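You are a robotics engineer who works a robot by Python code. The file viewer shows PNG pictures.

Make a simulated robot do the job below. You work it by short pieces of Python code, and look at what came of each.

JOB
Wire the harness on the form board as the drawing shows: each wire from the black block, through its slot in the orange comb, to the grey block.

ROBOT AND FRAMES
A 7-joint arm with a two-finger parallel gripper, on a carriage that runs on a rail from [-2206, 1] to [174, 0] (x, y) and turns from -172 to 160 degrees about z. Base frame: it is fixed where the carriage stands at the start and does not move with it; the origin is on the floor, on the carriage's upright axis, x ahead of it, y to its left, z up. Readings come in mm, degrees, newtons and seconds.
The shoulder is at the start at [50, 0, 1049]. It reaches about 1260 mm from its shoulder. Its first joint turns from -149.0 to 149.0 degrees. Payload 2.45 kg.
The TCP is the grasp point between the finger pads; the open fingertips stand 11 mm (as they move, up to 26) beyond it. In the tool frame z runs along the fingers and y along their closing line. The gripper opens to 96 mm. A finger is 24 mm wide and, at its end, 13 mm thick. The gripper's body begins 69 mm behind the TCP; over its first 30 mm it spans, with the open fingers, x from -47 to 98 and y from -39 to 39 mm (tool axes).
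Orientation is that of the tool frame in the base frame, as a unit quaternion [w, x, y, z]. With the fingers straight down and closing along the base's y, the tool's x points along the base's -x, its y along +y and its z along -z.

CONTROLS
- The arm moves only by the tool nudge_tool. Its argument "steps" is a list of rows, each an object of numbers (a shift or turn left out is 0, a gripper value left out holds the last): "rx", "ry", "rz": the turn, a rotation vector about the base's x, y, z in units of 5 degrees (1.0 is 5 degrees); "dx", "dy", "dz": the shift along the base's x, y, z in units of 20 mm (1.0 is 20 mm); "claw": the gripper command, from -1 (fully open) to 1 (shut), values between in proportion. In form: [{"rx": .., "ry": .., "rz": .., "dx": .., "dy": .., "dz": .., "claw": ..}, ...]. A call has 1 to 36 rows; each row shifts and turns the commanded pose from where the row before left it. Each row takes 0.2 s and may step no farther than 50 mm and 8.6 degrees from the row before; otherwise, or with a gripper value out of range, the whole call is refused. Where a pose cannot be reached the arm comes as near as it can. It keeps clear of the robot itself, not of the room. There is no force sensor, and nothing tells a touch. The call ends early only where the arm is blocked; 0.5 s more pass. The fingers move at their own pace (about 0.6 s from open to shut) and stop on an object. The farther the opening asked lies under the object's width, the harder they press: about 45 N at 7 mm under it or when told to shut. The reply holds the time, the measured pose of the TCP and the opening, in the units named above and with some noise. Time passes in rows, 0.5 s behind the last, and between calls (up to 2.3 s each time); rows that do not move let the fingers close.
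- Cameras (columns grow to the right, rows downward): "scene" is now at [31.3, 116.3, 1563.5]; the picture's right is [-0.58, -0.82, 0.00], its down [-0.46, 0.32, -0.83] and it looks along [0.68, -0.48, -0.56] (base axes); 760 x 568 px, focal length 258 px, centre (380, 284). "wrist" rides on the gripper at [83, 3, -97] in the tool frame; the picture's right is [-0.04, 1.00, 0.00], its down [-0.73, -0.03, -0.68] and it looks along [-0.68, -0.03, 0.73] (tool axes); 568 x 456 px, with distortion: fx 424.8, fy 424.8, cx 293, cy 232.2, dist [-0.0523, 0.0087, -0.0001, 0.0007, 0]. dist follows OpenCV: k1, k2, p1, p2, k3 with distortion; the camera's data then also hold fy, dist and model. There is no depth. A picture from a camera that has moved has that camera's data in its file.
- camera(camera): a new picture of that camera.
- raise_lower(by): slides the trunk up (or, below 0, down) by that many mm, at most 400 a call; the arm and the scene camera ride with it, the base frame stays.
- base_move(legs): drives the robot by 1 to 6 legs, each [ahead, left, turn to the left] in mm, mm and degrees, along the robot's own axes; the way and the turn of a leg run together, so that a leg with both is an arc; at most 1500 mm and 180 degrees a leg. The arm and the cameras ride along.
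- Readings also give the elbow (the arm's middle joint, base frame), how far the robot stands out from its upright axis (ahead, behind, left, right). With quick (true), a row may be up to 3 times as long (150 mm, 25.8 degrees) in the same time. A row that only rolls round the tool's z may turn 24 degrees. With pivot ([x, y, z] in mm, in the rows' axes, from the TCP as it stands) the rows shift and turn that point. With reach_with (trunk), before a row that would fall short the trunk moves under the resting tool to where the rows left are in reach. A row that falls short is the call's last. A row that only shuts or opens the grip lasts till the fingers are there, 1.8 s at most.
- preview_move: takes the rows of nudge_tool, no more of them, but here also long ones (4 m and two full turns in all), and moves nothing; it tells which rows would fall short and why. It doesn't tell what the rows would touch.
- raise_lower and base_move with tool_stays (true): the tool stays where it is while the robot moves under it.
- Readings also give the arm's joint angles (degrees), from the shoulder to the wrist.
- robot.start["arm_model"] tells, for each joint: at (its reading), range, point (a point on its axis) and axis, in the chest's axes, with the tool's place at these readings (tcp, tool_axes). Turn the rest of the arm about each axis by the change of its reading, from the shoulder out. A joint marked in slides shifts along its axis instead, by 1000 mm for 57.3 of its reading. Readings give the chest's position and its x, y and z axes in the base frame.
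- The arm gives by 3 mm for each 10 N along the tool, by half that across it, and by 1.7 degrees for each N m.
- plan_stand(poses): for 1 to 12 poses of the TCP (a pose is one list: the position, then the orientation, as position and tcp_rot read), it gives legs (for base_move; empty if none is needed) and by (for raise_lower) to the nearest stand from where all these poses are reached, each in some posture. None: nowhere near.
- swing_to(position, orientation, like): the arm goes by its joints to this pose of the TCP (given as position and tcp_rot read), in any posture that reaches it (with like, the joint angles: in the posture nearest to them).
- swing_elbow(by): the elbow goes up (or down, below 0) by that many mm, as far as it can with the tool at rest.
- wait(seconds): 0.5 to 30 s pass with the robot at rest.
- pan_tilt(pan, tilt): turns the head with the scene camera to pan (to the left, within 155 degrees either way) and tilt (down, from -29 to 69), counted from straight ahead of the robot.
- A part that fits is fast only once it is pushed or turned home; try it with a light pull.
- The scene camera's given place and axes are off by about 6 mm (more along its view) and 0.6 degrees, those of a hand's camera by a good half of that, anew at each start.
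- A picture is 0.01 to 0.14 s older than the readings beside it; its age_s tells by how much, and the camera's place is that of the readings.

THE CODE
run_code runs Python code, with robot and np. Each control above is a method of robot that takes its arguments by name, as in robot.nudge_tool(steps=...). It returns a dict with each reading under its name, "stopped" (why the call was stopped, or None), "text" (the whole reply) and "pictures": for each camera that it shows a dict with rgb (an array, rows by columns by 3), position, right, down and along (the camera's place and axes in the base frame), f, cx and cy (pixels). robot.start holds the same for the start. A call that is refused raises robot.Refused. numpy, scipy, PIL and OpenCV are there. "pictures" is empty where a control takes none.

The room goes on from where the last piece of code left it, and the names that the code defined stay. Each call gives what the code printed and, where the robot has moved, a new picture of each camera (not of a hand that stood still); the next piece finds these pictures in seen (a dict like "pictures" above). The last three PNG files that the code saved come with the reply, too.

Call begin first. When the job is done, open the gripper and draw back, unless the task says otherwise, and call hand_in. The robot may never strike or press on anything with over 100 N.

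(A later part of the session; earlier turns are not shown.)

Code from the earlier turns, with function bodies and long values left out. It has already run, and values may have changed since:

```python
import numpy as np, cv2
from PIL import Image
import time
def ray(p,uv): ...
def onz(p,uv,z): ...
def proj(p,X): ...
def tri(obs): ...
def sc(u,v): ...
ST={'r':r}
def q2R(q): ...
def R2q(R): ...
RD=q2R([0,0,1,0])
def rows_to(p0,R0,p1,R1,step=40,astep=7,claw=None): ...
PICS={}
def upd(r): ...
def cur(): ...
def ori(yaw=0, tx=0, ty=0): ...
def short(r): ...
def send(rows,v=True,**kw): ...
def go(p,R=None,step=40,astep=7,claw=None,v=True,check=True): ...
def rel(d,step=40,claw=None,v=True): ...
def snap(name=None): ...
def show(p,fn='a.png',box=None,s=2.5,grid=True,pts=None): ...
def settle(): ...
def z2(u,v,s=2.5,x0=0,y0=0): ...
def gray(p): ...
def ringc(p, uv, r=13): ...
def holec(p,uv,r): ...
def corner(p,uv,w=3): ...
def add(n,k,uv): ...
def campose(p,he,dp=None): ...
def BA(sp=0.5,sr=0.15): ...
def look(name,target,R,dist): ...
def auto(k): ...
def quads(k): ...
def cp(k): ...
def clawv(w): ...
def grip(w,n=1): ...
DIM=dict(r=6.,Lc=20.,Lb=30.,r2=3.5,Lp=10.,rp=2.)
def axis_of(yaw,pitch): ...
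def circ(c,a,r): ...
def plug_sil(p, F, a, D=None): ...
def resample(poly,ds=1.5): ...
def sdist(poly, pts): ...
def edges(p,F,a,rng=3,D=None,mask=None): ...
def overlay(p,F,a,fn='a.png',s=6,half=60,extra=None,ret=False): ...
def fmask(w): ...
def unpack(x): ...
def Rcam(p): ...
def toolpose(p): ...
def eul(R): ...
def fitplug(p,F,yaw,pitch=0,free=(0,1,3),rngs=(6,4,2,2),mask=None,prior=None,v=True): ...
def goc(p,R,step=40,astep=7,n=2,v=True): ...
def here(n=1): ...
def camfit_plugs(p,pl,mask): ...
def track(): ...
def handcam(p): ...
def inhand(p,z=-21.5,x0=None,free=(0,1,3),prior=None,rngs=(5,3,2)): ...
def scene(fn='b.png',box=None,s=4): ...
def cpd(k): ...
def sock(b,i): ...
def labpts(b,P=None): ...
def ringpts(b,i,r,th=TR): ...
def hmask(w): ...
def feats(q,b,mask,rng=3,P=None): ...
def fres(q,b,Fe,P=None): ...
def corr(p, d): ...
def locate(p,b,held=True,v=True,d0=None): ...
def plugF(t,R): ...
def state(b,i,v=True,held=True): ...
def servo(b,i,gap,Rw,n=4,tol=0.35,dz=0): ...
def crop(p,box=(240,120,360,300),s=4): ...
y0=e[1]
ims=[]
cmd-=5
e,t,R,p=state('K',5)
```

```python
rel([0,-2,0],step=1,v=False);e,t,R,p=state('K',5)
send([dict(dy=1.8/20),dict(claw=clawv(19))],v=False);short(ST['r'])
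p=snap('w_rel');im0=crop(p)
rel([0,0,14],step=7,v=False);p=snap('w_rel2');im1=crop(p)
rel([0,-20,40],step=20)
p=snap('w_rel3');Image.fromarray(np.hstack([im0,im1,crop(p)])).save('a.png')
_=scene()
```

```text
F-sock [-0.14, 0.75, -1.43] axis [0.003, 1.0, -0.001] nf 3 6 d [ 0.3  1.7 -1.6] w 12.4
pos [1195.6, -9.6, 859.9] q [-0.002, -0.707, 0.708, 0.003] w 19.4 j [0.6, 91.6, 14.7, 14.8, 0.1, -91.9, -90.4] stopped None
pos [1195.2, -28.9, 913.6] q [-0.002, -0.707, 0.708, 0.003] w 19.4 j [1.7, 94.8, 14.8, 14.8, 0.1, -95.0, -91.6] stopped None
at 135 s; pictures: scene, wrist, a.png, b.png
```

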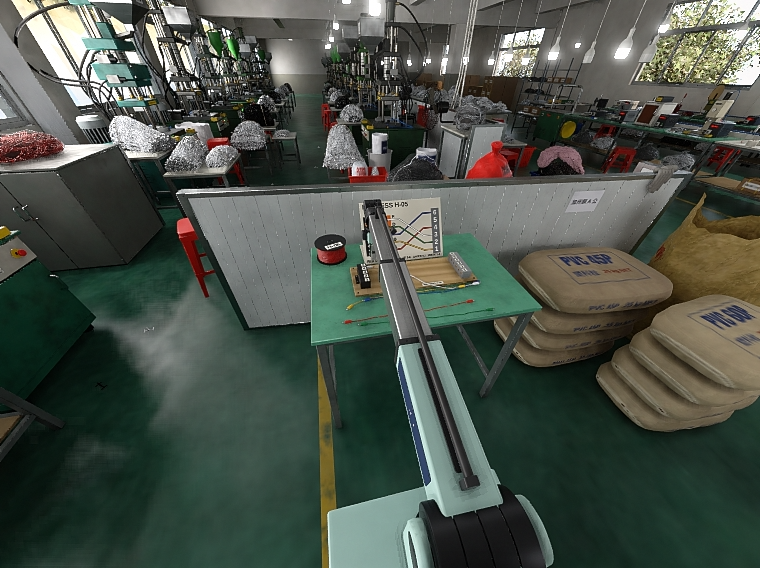

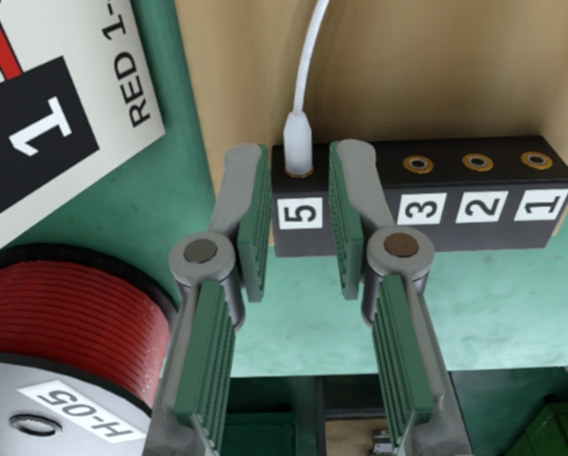

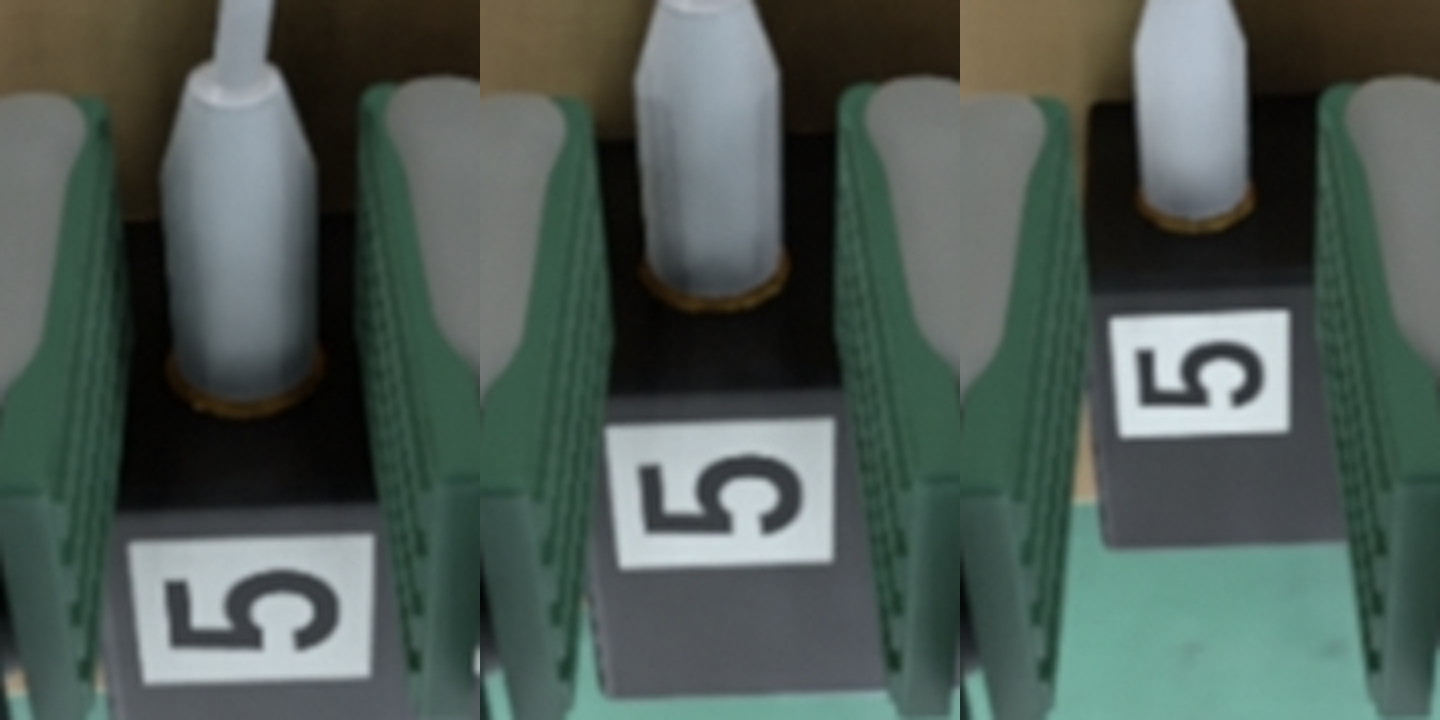

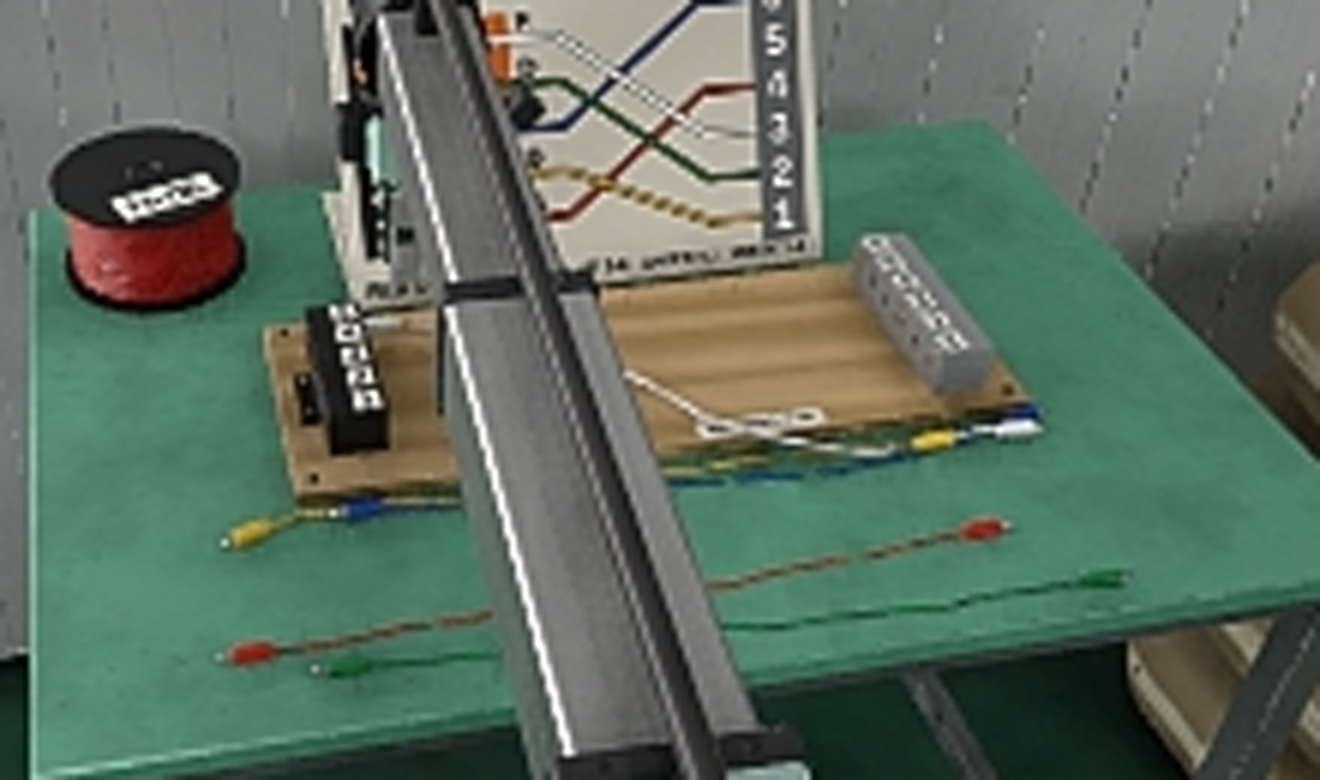

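```python
def roll_rows(deg):
    n=int(np.ceil(abs(deg)/23));return [dict(rz=float(deg/n/5))]*n
t,R=cur()
rows=rows_to(t,R,[1080,-150,960],ori(90),step=48)+roll_rows(-180)+rows_to([1080,-150,960],RD,[1000,-370,930],RD,step=48)
print(robot.preview_move(steps=rows)['text'])
send(rows)
p=snap('r1');show(p,'a.png')
upd(robot.wait(seconds=1));p=snap('r2');show(p,'b.png')
```

```text
every row is in reach
pos [998.9, -371.6, 929.5] q [-0.002, 0.707, 0.707, -0.003] w 19.4 j [25.5, 96.4, 11.7, 11.7, -0.2, -96.8, 64.5] stopped None
at 146 s; pictures: scene, wrist, a.png, b.png
```

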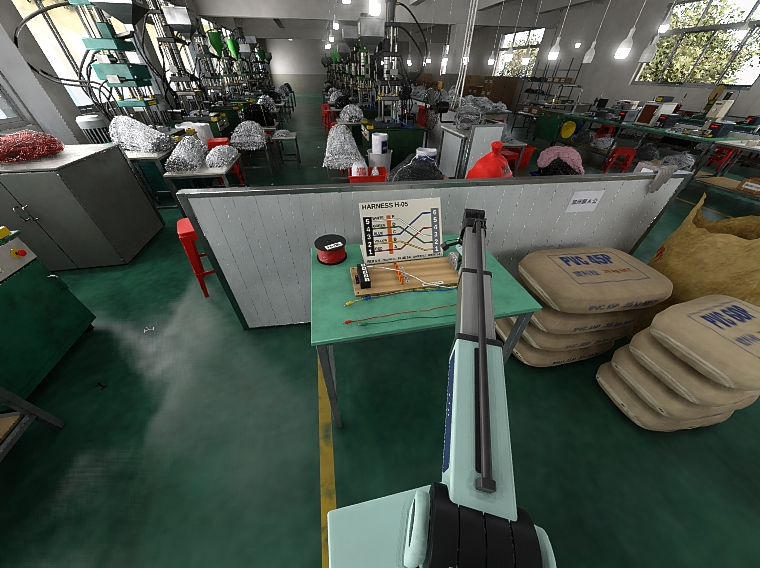

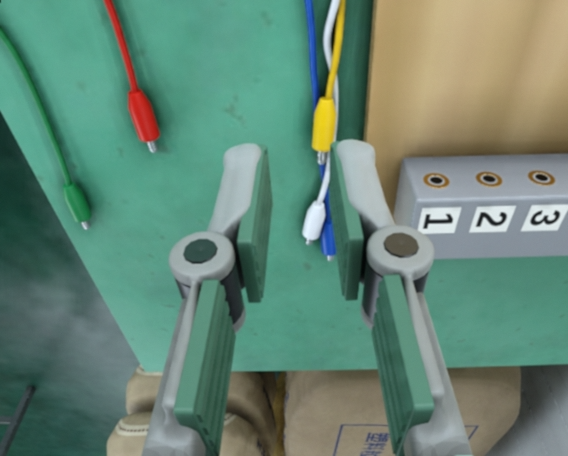

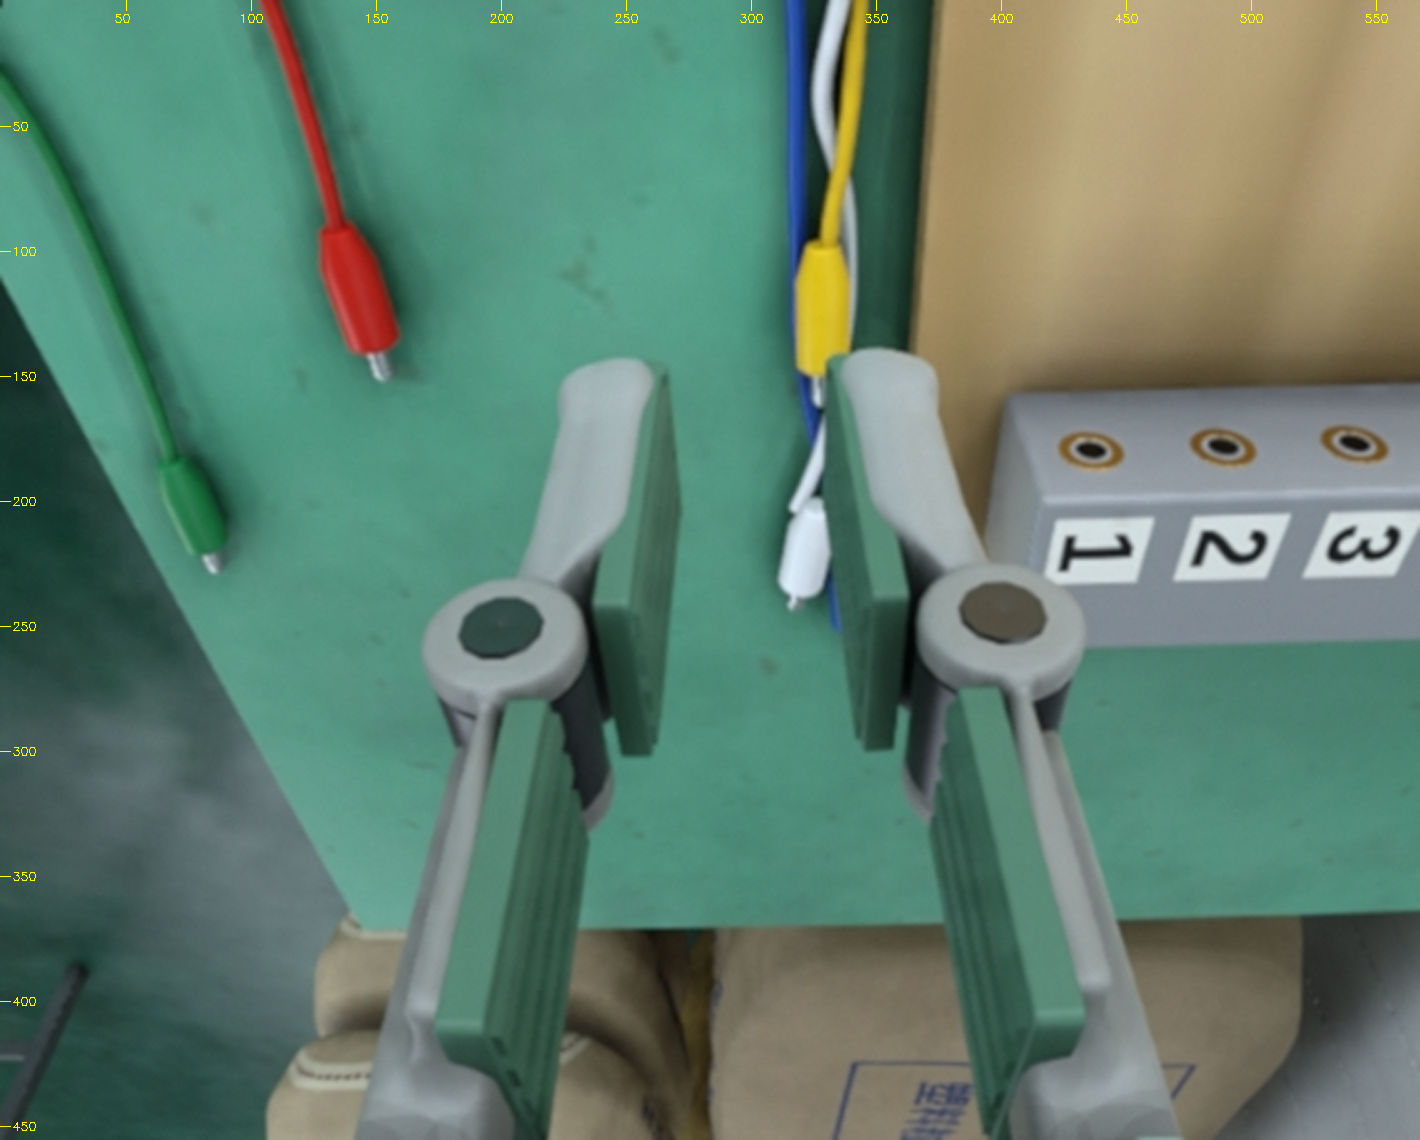

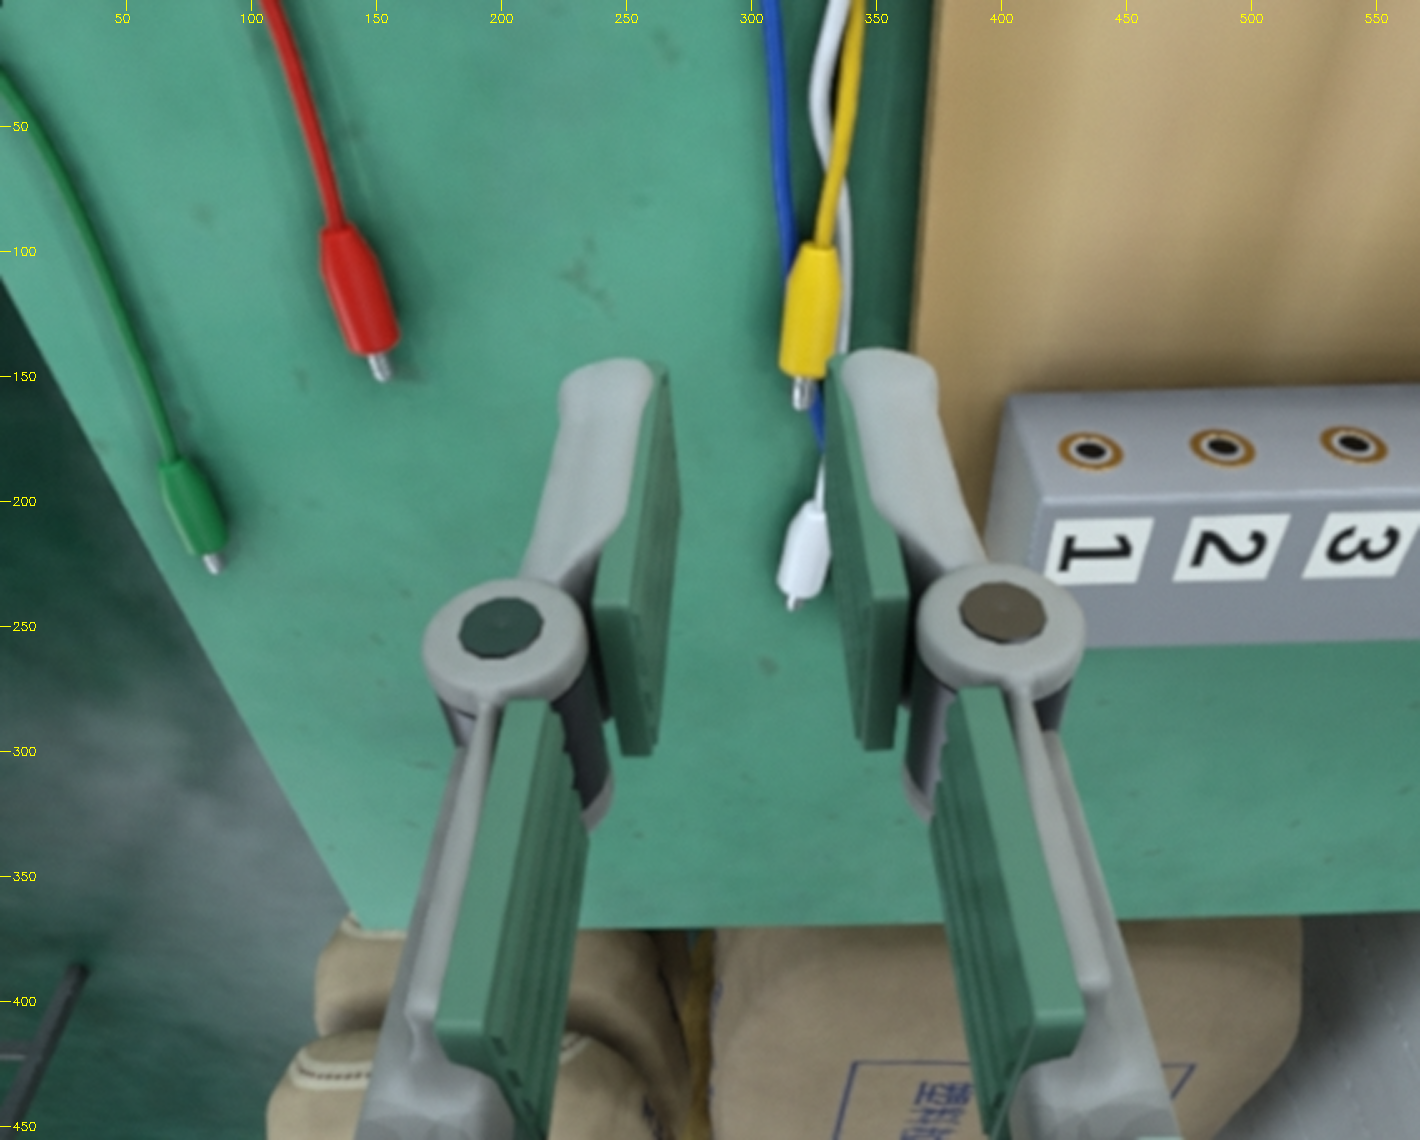

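```python
print(onz(cp('r2'),z2(797,585),805),onz(cp('r2'),z2(815,510),805))
t,R=cur()
send(rows_to(t,R,[1005,-440,890],ori(-90),step=48,claw=-1.0))
ims=[]
for i in range(4):
    p=snap('r3');ims.append(crop(p,(230,0,400,260),s=2.5))
    if i<3: upd(robot.wait(seconds=0.5))
Image.fromarray(np.hstack(ims)).save('a.png');_=scene();print(ST['r']['time_s'])
```

```text
[1007.9 -493.6  805. ] [1012.6 -466.7  805. ]
pos [1005.8, -439.7, 890.8] q [-0.001, 0.707, 0.707, 0.003] w 96.0 j [29.4, 93.7, 12.6, 12.6, 0.4, -93.8, 60.7] stopped None
153.8
at 156 s; pictures: scene, wrist, a.png, b.png
```

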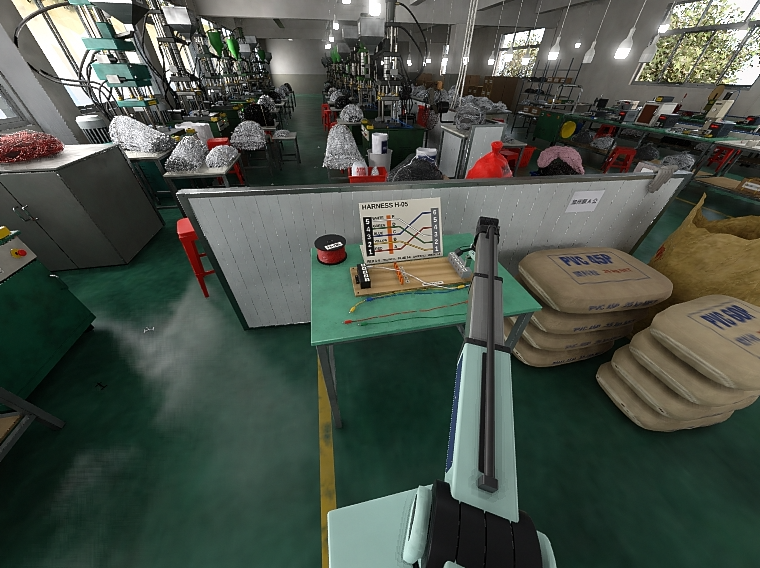

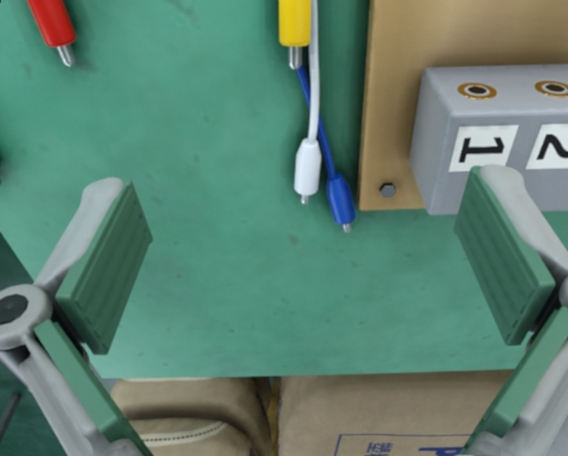

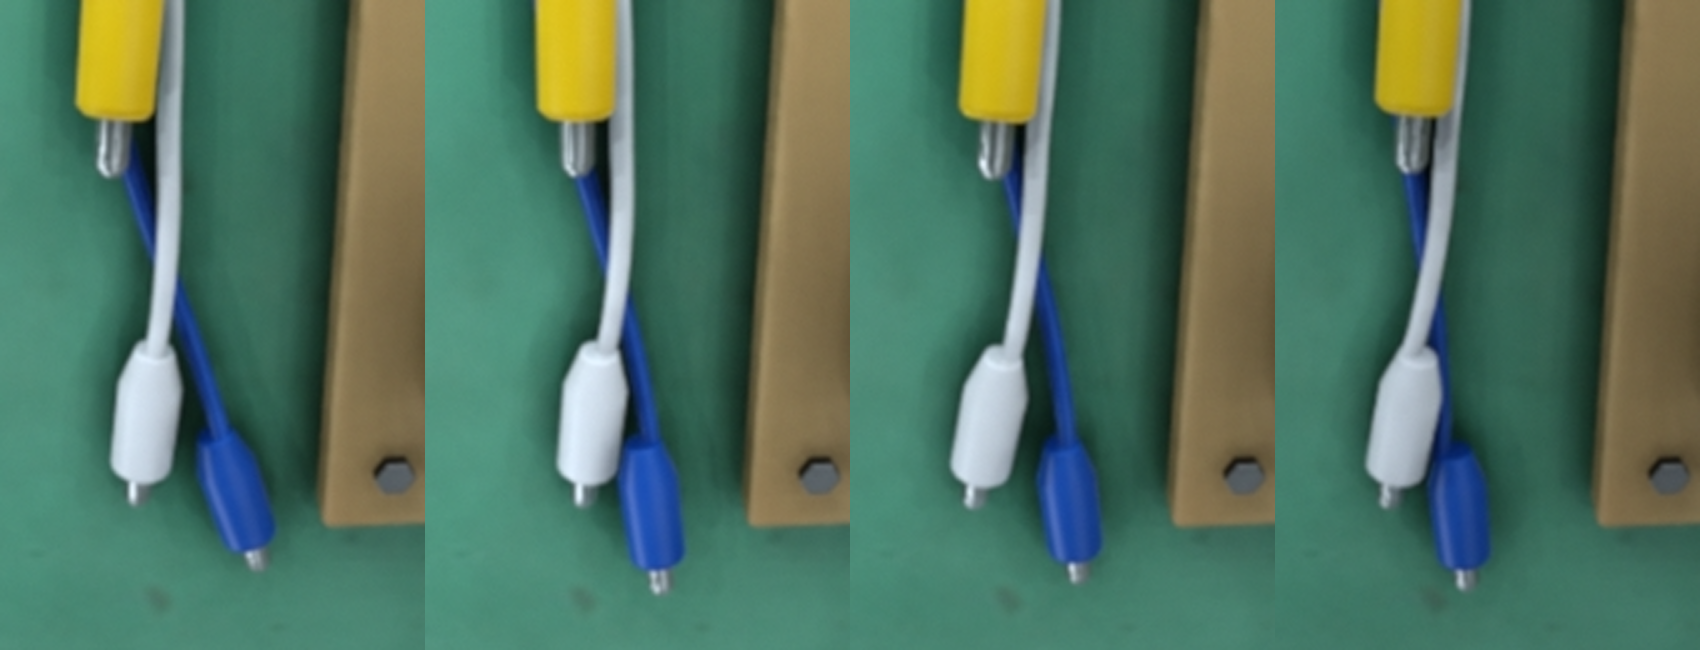

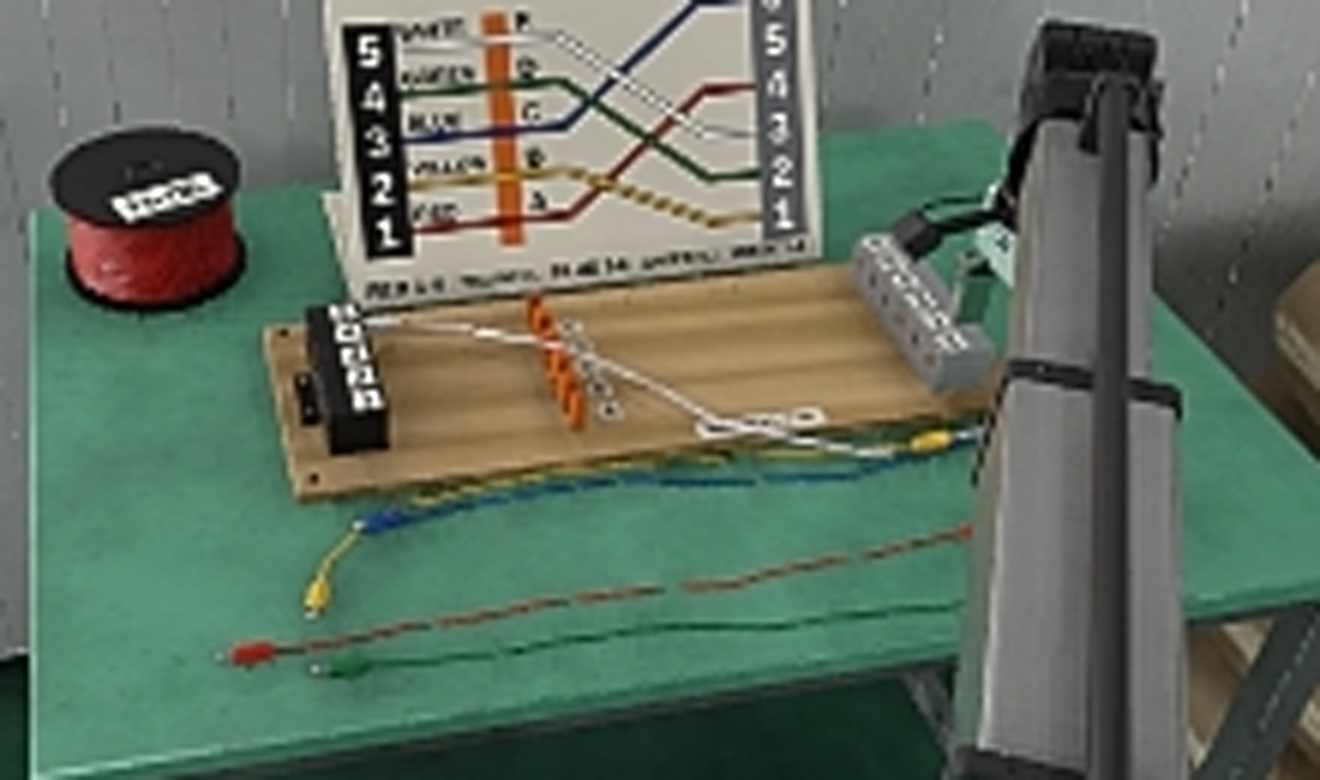

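```python
def proj(p,X):
    X=np.atleast_2d(np.array(X,float))-np.array(p['position'])
    z=X@p['along'];x=X@p['right']/z;y=X@p['down']/z
    if 'dist' in p:
        k1,k2,p1,p2,k3=p['dist'];r2=x*x+y*y;s=1+k1*r2+k2*r2*r2
        x,y=x*s+2*p1*x*y+p2*(r2+2*x*x),y*s+p1*(r2+2*y*y)+2*p2*x*y
    return np.stack([p['f']*x+p['cx'],p.get('fy',p['f'])*y+p['cy']],1)
DIM.update(r=5.87,Lc=19.5,Lb=27.2,r2=3.55,Lp=9.85,rp=2.0)
ZP=807.5
def cmask(im,c):
    im=im.astype(np.float32);R_,G_,B_=im[...,0],im[...,1],im[...,2]
    if c=='red': return (R_>1.7*G_)&(R_>1.7*B_)&(R_>60)&(B_>0.55*G_)
    if c=='yellow': return (B_<0.42*G_)&(R_>0.95*G_)&(R_<1.42*G_)&(R_>90)
    if c=='blue': return (B_>1.35*G_)&(B_>1.6*R_)&(B_>50)
    if c=='green': return (B_<0.64*G_)&(R_<0.45*G_)&(G_>55)
    if c=='white': return (R_>0.82*G_)&(B_>0.93*G_)&(G_>150)
def topdown(q,c0,half,z,res=2.):
    xs=c0[0]+half-np.arange(int(2*half*res))/res;ys=c0[1]+half-np.arange(int(2*half*res))/res
    Xg,Yg=np.meshgrid(xs,ys,indexing='ij');uv=proj(q,np.stack([Xg.ravel(),Yg.ravel(),np.full(Xg.size,z)],1)).reshape(Xg.shape+(2,)).astype(np.float32)
    im=cv2.remap(np.ascontiguousarray(q['rgb']),uv[...,0],uv[...,1],cv2.INTER_LINEAR)
    if 'w' in q: im[cv2.remap(hmask(q['w']),uv[...,0],uv[...,1],cv2.INTER_NEAREST)>0]=0
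    return im,Xg,Yg
def findplug(p,c,near,half=90,z=None,fit=True,v=True):
    z=ZP if z is None else z
    q=cp(p);im,Xg,Yg=topdown(q,near,half,z)
    m=cv2.morphologyEx(cmask(im,c).astype(np.uint8),cv2.MORPH_CLOSE,np.ones((5,5),np.uint8))
    o=cv2.morphologyEx(m,cv2.MORPH_OPEN,cv2.getStructuringElement(cv2.MORPH_ELLIPSE,(17,17)))
    n,lab,st,_=cv2.connectedComponentsWithStats(o);best=None
    for i in range(1,n):
        if not 170<st[i,4]/4<560: continue
        P=np.stack([Xg[lab==i],Yg[lab==i]],1);d=np.linalg.norm(P.mean(0)-np.array(near[:2]))
        if best is None or d<best[0]: best=(d,P)
    if best is None: return None
    P=best[1];c0=P.mean(0);a=np.linalg.eigh(np.cov(P.T))[1][:,1]
    W=np.stack([Xg[m>0],Yg[m>0]],1)-c0;s=W@a;l=np.abs(W@[-a[1],a[0]])
    if ((s>19)&(s<42)&(l<14)).sum()>((s<-19)&(s>-42)&(l<14)).sum(): a=-a
    F=np.r_[c0+a*12.3,z];yaw=np.degrees(np.arctan2(a[1],a[0]))
    if not fit: return np.r_[F,yaw,0]
    return fitplug(q,F,yaw,rngs=(4,2),mask=hmask(p['w']),v=v)
t0=time.time()
for k,c,nr in [('P1','yellow',(1000,100)),('P1','red',(900,100)),('P1','green',(900,100)),('P1','blue',(960,60)),('P1','white',(980,130)),('r3','white',(1005,-480)),('r3','blue',(1005,-480)),('r2','yellow',(1005,-420)),('r2','green',(860,-450)),('r2','red',(900,-400))]:
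    print(k,c,findplug(PICS[k],c,nr,fit=False),end=' ');findplug(PICS[k],c,nr)
print(time.time()-t0)
for k in ['w_grip','w_lift','w_k1']: inhand(PICS[k],x0=np.array([14,0.27,-20.3,0,0]),free=(0,1,2,3))
print(onz(_,(np.array([316,598])/6+proj(_,[1080,-200,820])[0].astype(int)-[110,65]),ZP))
```

```text
P1 yellow [1017.9  124.3  807.5   86.3    0. ] plug [1018.71, 128.23, 807.5, 86.03, 0.0] n 52 8 rms 0.44
P1 red [893.9 136.3 807.5  92.1   0. ] plug [893.69, 137.09, 807.5, 91.97, 0.0] n 51 7 rms 0.65
P1 green None P1 blue [964.7  57.5 807.5  84.8   0. ] plug [964.57, 57.72, 807.5, 85.09, 0.0] n 55 13 rms 2.34
P1 white [977.8 142.5 807.5  86.2   0. ] plug [977.57, 140.46, 807.5, 86.4, 0.0] n 50 6 rms 0.49
r3 white [ 992.3 -487.3  807.5 -103.6    0. ] plug [993.04, -486.39, 807.5, -102.73, 0.0] n 83 11 rms 0.73
r3 blue [1006.3 -509.8  807.5  -86.8    0. ] plug [1006.33, -508.24, 807.5, -85.42, 0.0] n 65 7 rms 1.66
r2 yellow [1009.3 -416.3  807.5  -98.4    0. ] plug [1009.44, -414.4, 807.5, -102.77, 0.0] n 59 5 rms 1.59
r2 green [ 849.7 -469.4  807.5  -94.1    0. ] plug [850.07, -467.63, 807.5, -96.4, 0.0] n 57 1 rms 1.50
r2 red [ 910.8 -411.   807.5  -90.     0. ] plug [910.71, -411.14, 807.5, -89.4, 0.0] n 80 15 rms 0.80
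2.7782623767852783
plug [13.88, 0.23, -20.48, 0.04, 0.0] n 64 17 rms 1.20
plug [13.84, 0.34, -20.41, -0.25, 0.0] n 52 18 rms 1.55
plug [13.83, 0.28, -20.3, 0.07, 0.0] n 58 17 rms 1.31
[930.8  87.2 807.5]
at 156 s; pictures: none, as the robot has not moved
```

```python
for k,a in [('P1',(1058,350)),('P2',(1205,130)),('P3',(912,200)),('r2',(190,505)),('P1',(800,350)),('r2',(500,200))]:
    u,v=z2(*a).astype(int);print(k,PICS[k]['rgb'][v-2:v+3,u-4:u+5].reshape(-1,3).mean(0))
_cm=cmask
def cmask(im,c):
    if c=='green':
        im=im.astype(np.float32);R_,G_,B_=im[...,0],im[...,1],im[...,2]
        return (B_<0.70*G_)&(R_<0.55*G_)&(G_>60)
    return _cm(im,c)
print(findplug(PICS['P1'],'green',(880,80)))
def yawof(R): return eul(R)[0]
def wrap(a): return (a+180)%360-180
def travel(p,yaw,zs=930,claw=None):
    # up, roll, across and down; yaw is the unwrapped yaw (-150..150)
    t,R=cur();y0=yawof(R);rows=[]
    a=np.array([t[0],t[1],max(t[2],zs)]);rows+=rows_to(t,R,a,ori(y0),step=45)
    b=np.array([p[0],p[1],max(p[2],zs)])
    if abs(yaw-y0)>30:
        mid=(a+b)/2;mid[0]=min(mid[0],1120);rows+=rows_to(a,RD,mid,RD,step=48)+roll_rows(yaw-y0)+rows_to(mid,RD,b,RD,step=48)
    else: rows+=rows_to(a,ori(y0),b,ori(yaw),step=48)
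    rows+=rows_to(b,RD,p,RD,step=40)
    rows=[r for r in rows if any(abs(v)>1e-4 for v in r.values())]
    if claw is not None: rows[-1]['claw']=claw;rows[max(0,len(rows)-4)]['claw']=claw
    return send(rows)
def above(x,z,back=14.5):
    t=x[:3]-axis_of(x[3],0)*back;t[2]=z;return t
travel([940,50,900],100,claw=-1.0)
p=snap('y1');x=findplug(p,'yellow',(930,85));show(p,'a.png',pts=None if x is None else proj(cp(p),[x[:3],x[:3]-axis_of(x[3],0)*27]))
```

```text
P1 [ 41.9 114.5  74. ]
P2 [ 40.2 124.   77.2]
P3 [ 45.3 130.5  83.6]
r2 [ 39.6 123.   77. ]
P1 [ 86.2 145.3 129.3]
r2 [ 85.2 149.9 130.1]
plug [872.46, 73.51, 807.5, 89.76, 0.0] n 39 8 rms 2.36
[872.5  73.5 807.5  89.8   0. ]
pos [939.4, 50.7, 898.2] q [-0.001, 0.765, -0.644, -0.002] w 96.0 j [-4.0, 95.3, 7.5, 7.5, 0.2, -95.4, -95.9] stopped None
at 164 s; pictures: scene, wrist, a.png
```

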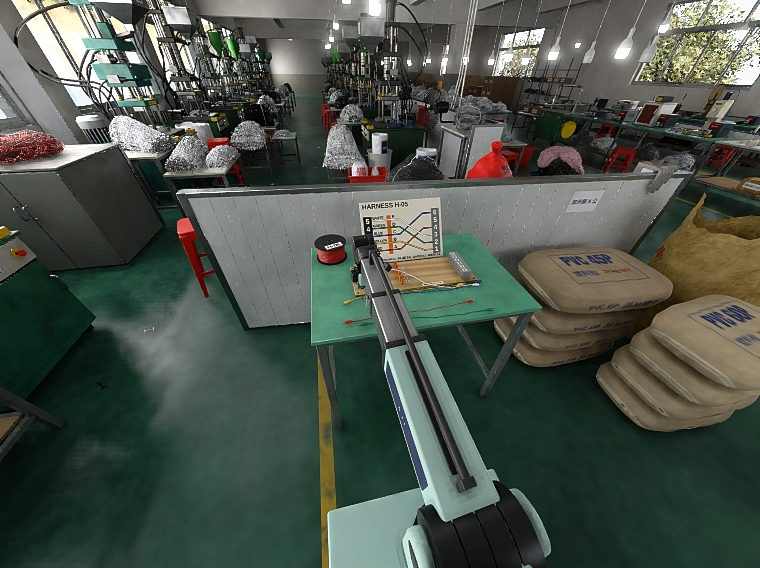

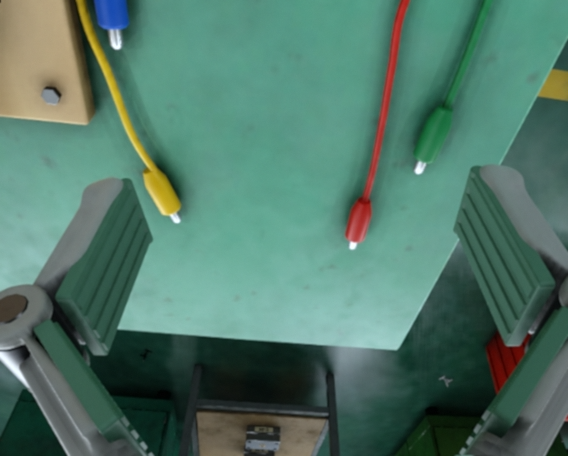

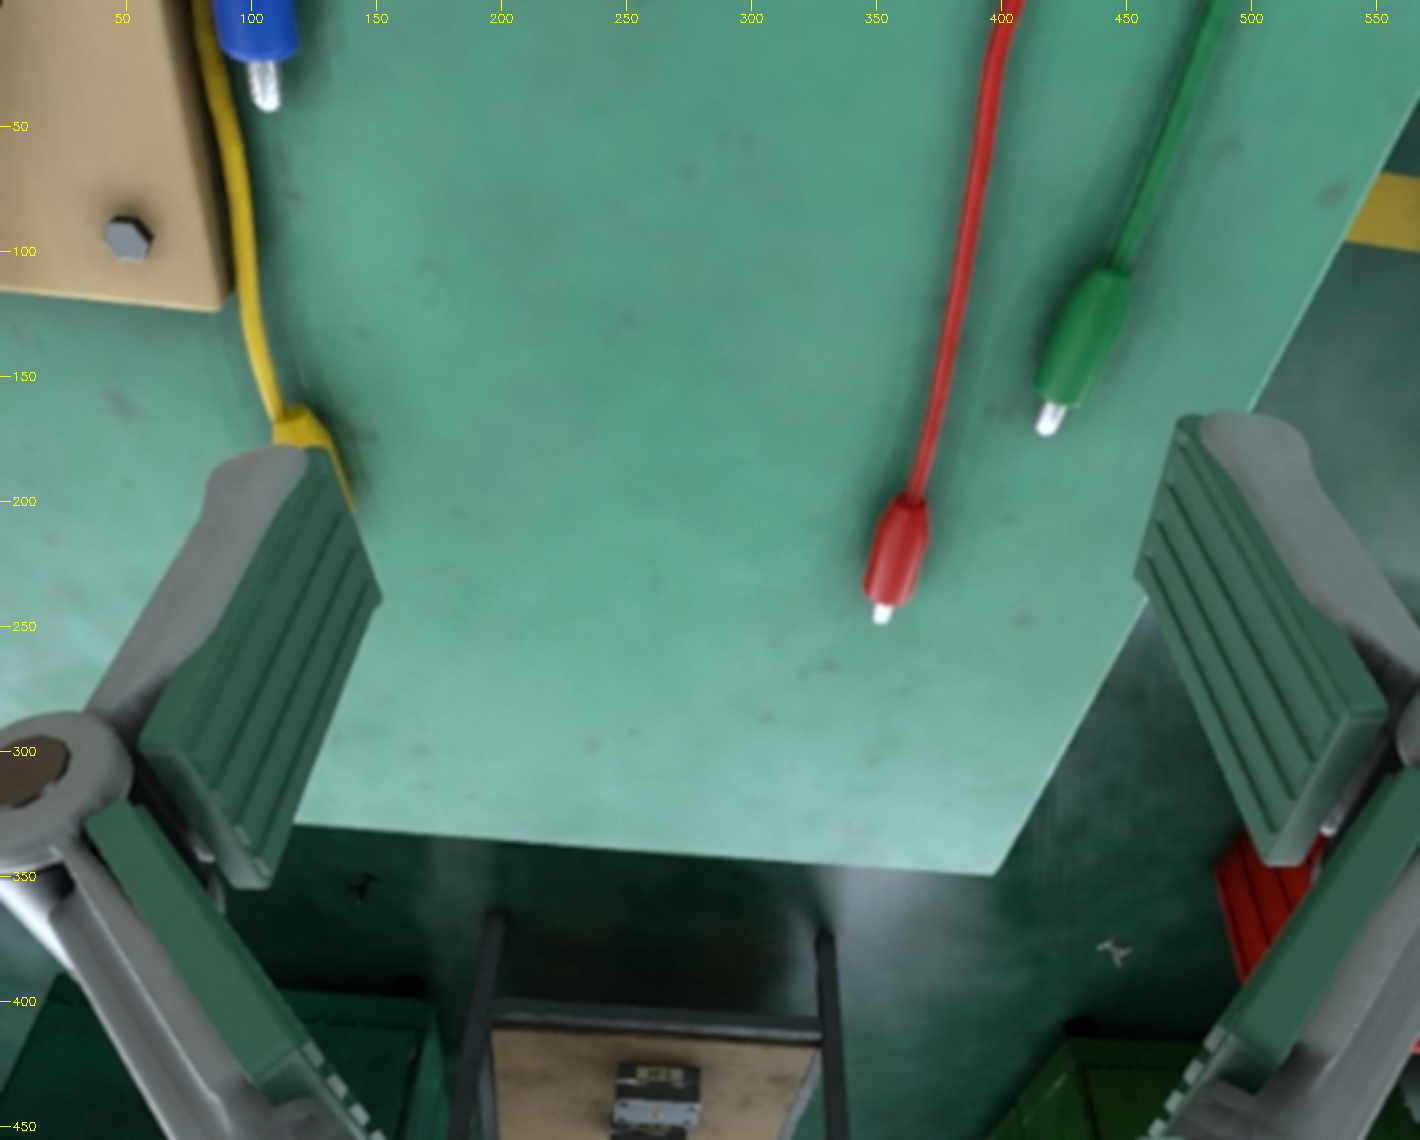

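```python
ZG=827.0
def pick(c,near,w=50,zh=850,tries=6,lat=9,yawtol=12,back=14.8,zg=None,half=70,lim=None):
    zg=zg or ZG
    for k in range(tries):
        p=snap('last');t,R=toolpose(p);x=findplug(p,c,near,half=half,fit=False)
        if x is None: print('not seen');return None
        near=x[:2]-axis_of(x[3],0)[:2]*12;y0=yawof(R);yw=y0+wrap(x[3]-y0);tg=above(x,zh,back);d=tg-t
        print(ST['r']['time_s'],'plug',x,'d',d,'dyaw %.1f'%(yw-y0))
        if abs(yw)>150: print('yaw out of range');return None
        ready=np.linalg.norm(d[:2])<lat+6 and abs(yw-y0)<yawtol and abs(d[2])<8 and (lim is None or lim(x))
        if ready:
            tg[2]=zg+4;rows=rows_to(t,R,tg,ori(yw),step=20,astep=8)+[dict(dz=-4/20)]+[dict(dz=0.,claw=clawv(22)),dict(dz=0.,claw=clawv(3)),dict(claw=clawv(3))]
            send(rows);return snap('grip')
        send(rows_to(t,R,tg,ori(yw),step=45,astep=8.4,claw=clawv(w)),v=False)
    print('not caught');return None
def check_hand(p,z=-19.,x=14.8,fn='a.png',rngs=(8,5,3,2)):
    g=inhand(p,x0=np.array([x,0.27,z,0,0]),free=(0,1,2,3),prior=[20,1,1.5,2,3],rngs=rngs)
    if fn: overlay(handcam(p),g[:3],axis_of(*g[3:]),fn=fn)
    return g
p=pick('yellow',(995,118),lim=lambda x:x[1]>112 or x[0]<985)
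if p is not None: g=check_hand(p)
```

```text
163.7 plug [946.3 108.4 807.5 136.7   0. ] d [ 19.4  46.3 -48.5] dyaw 36.8
not seen
at 170 s; pictures: scene, wrist
```

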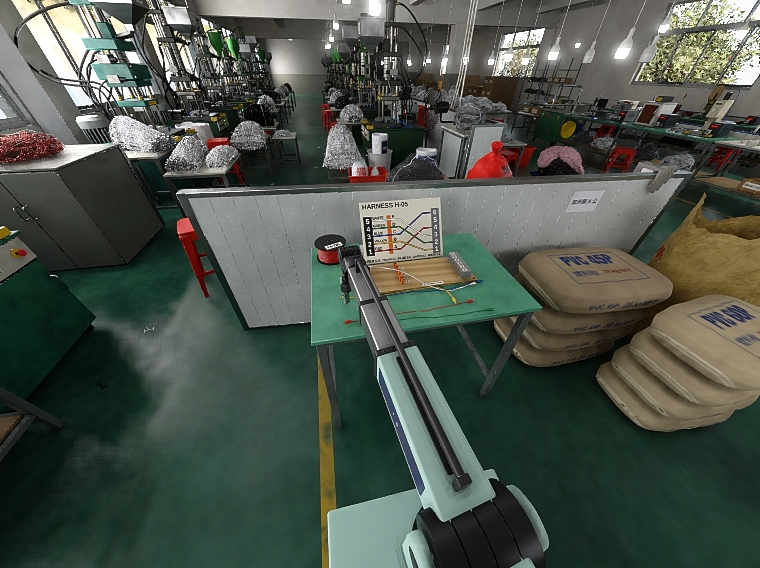

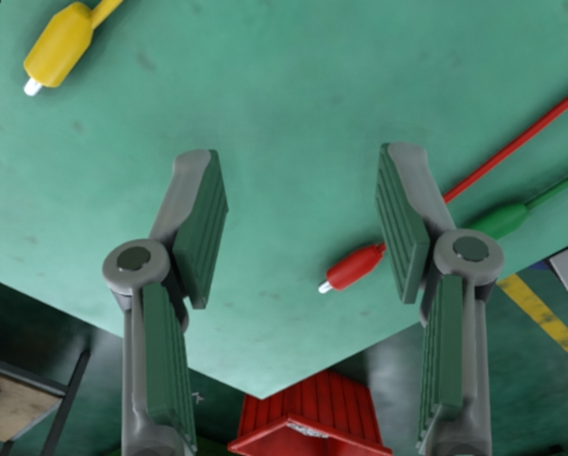

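```python
t,R=cur()
send(rows_to(t,R,[990,45,930],ori(95),step=45,astep=8.4,claw=-1.0))
ser=[];T0=time.time()
for i in range(12):
    r=upd(robot.wait(seconds=0.5));p=snap();ser.append((r['time_s'],p))
ims=[]
for ts,p in ser:
    print(ts,findplug(p,'yellow',(990,110),half=110,fit=False),findplug(p,'blue',(990,30),half=90,fit=False))
    ims.append(p['rgb'][:290,90:520])
Image.fromarray(np.vstack([np.hstack(ims[i:i+4]) for i in (0,4,8)])).save('a.png');_=scene()
```

```text
pos [990.0, 45.2, 931.4] q [-0.002, 0.737, -0.676, 0.0] w 95.4 j [-3.4, 97.3, 9.0, 9.0, 0.1, -97.1, -91.7] stopped None
175.6 [1054.4  130.5  807.5   60.2    0. ] None
176.8 [966.9 127.5 807.5 114.4   0. ] None
178.1 [1072.2  125.9  807.5   54.1    0. ] None
179.3 [988.8 138.3 807.5 110.    0. ] None
180.6 [1009.5  142.6  807.5   98.4    0. ] None
181.9 [1056.7  134.9  807.5   65.9    0. ] None
183.2 [1034.2  142.   807.5   92.     0. ] None
184.5 [1007.7  144.5  807.5  103.5    0. ] None
185.8 [1029.4  144.7  807.5   90.8    0. ] None
187.1 [997.1 140.8 807.5 113.8   0. ] None
188.3 [993.6 139.5 807.5 113.7   0. ] None
189.7 [924.3 102.6 807.5 146.2   0. ] None
at 193 s; pictures: scene, wrist, a.png, b.png
```

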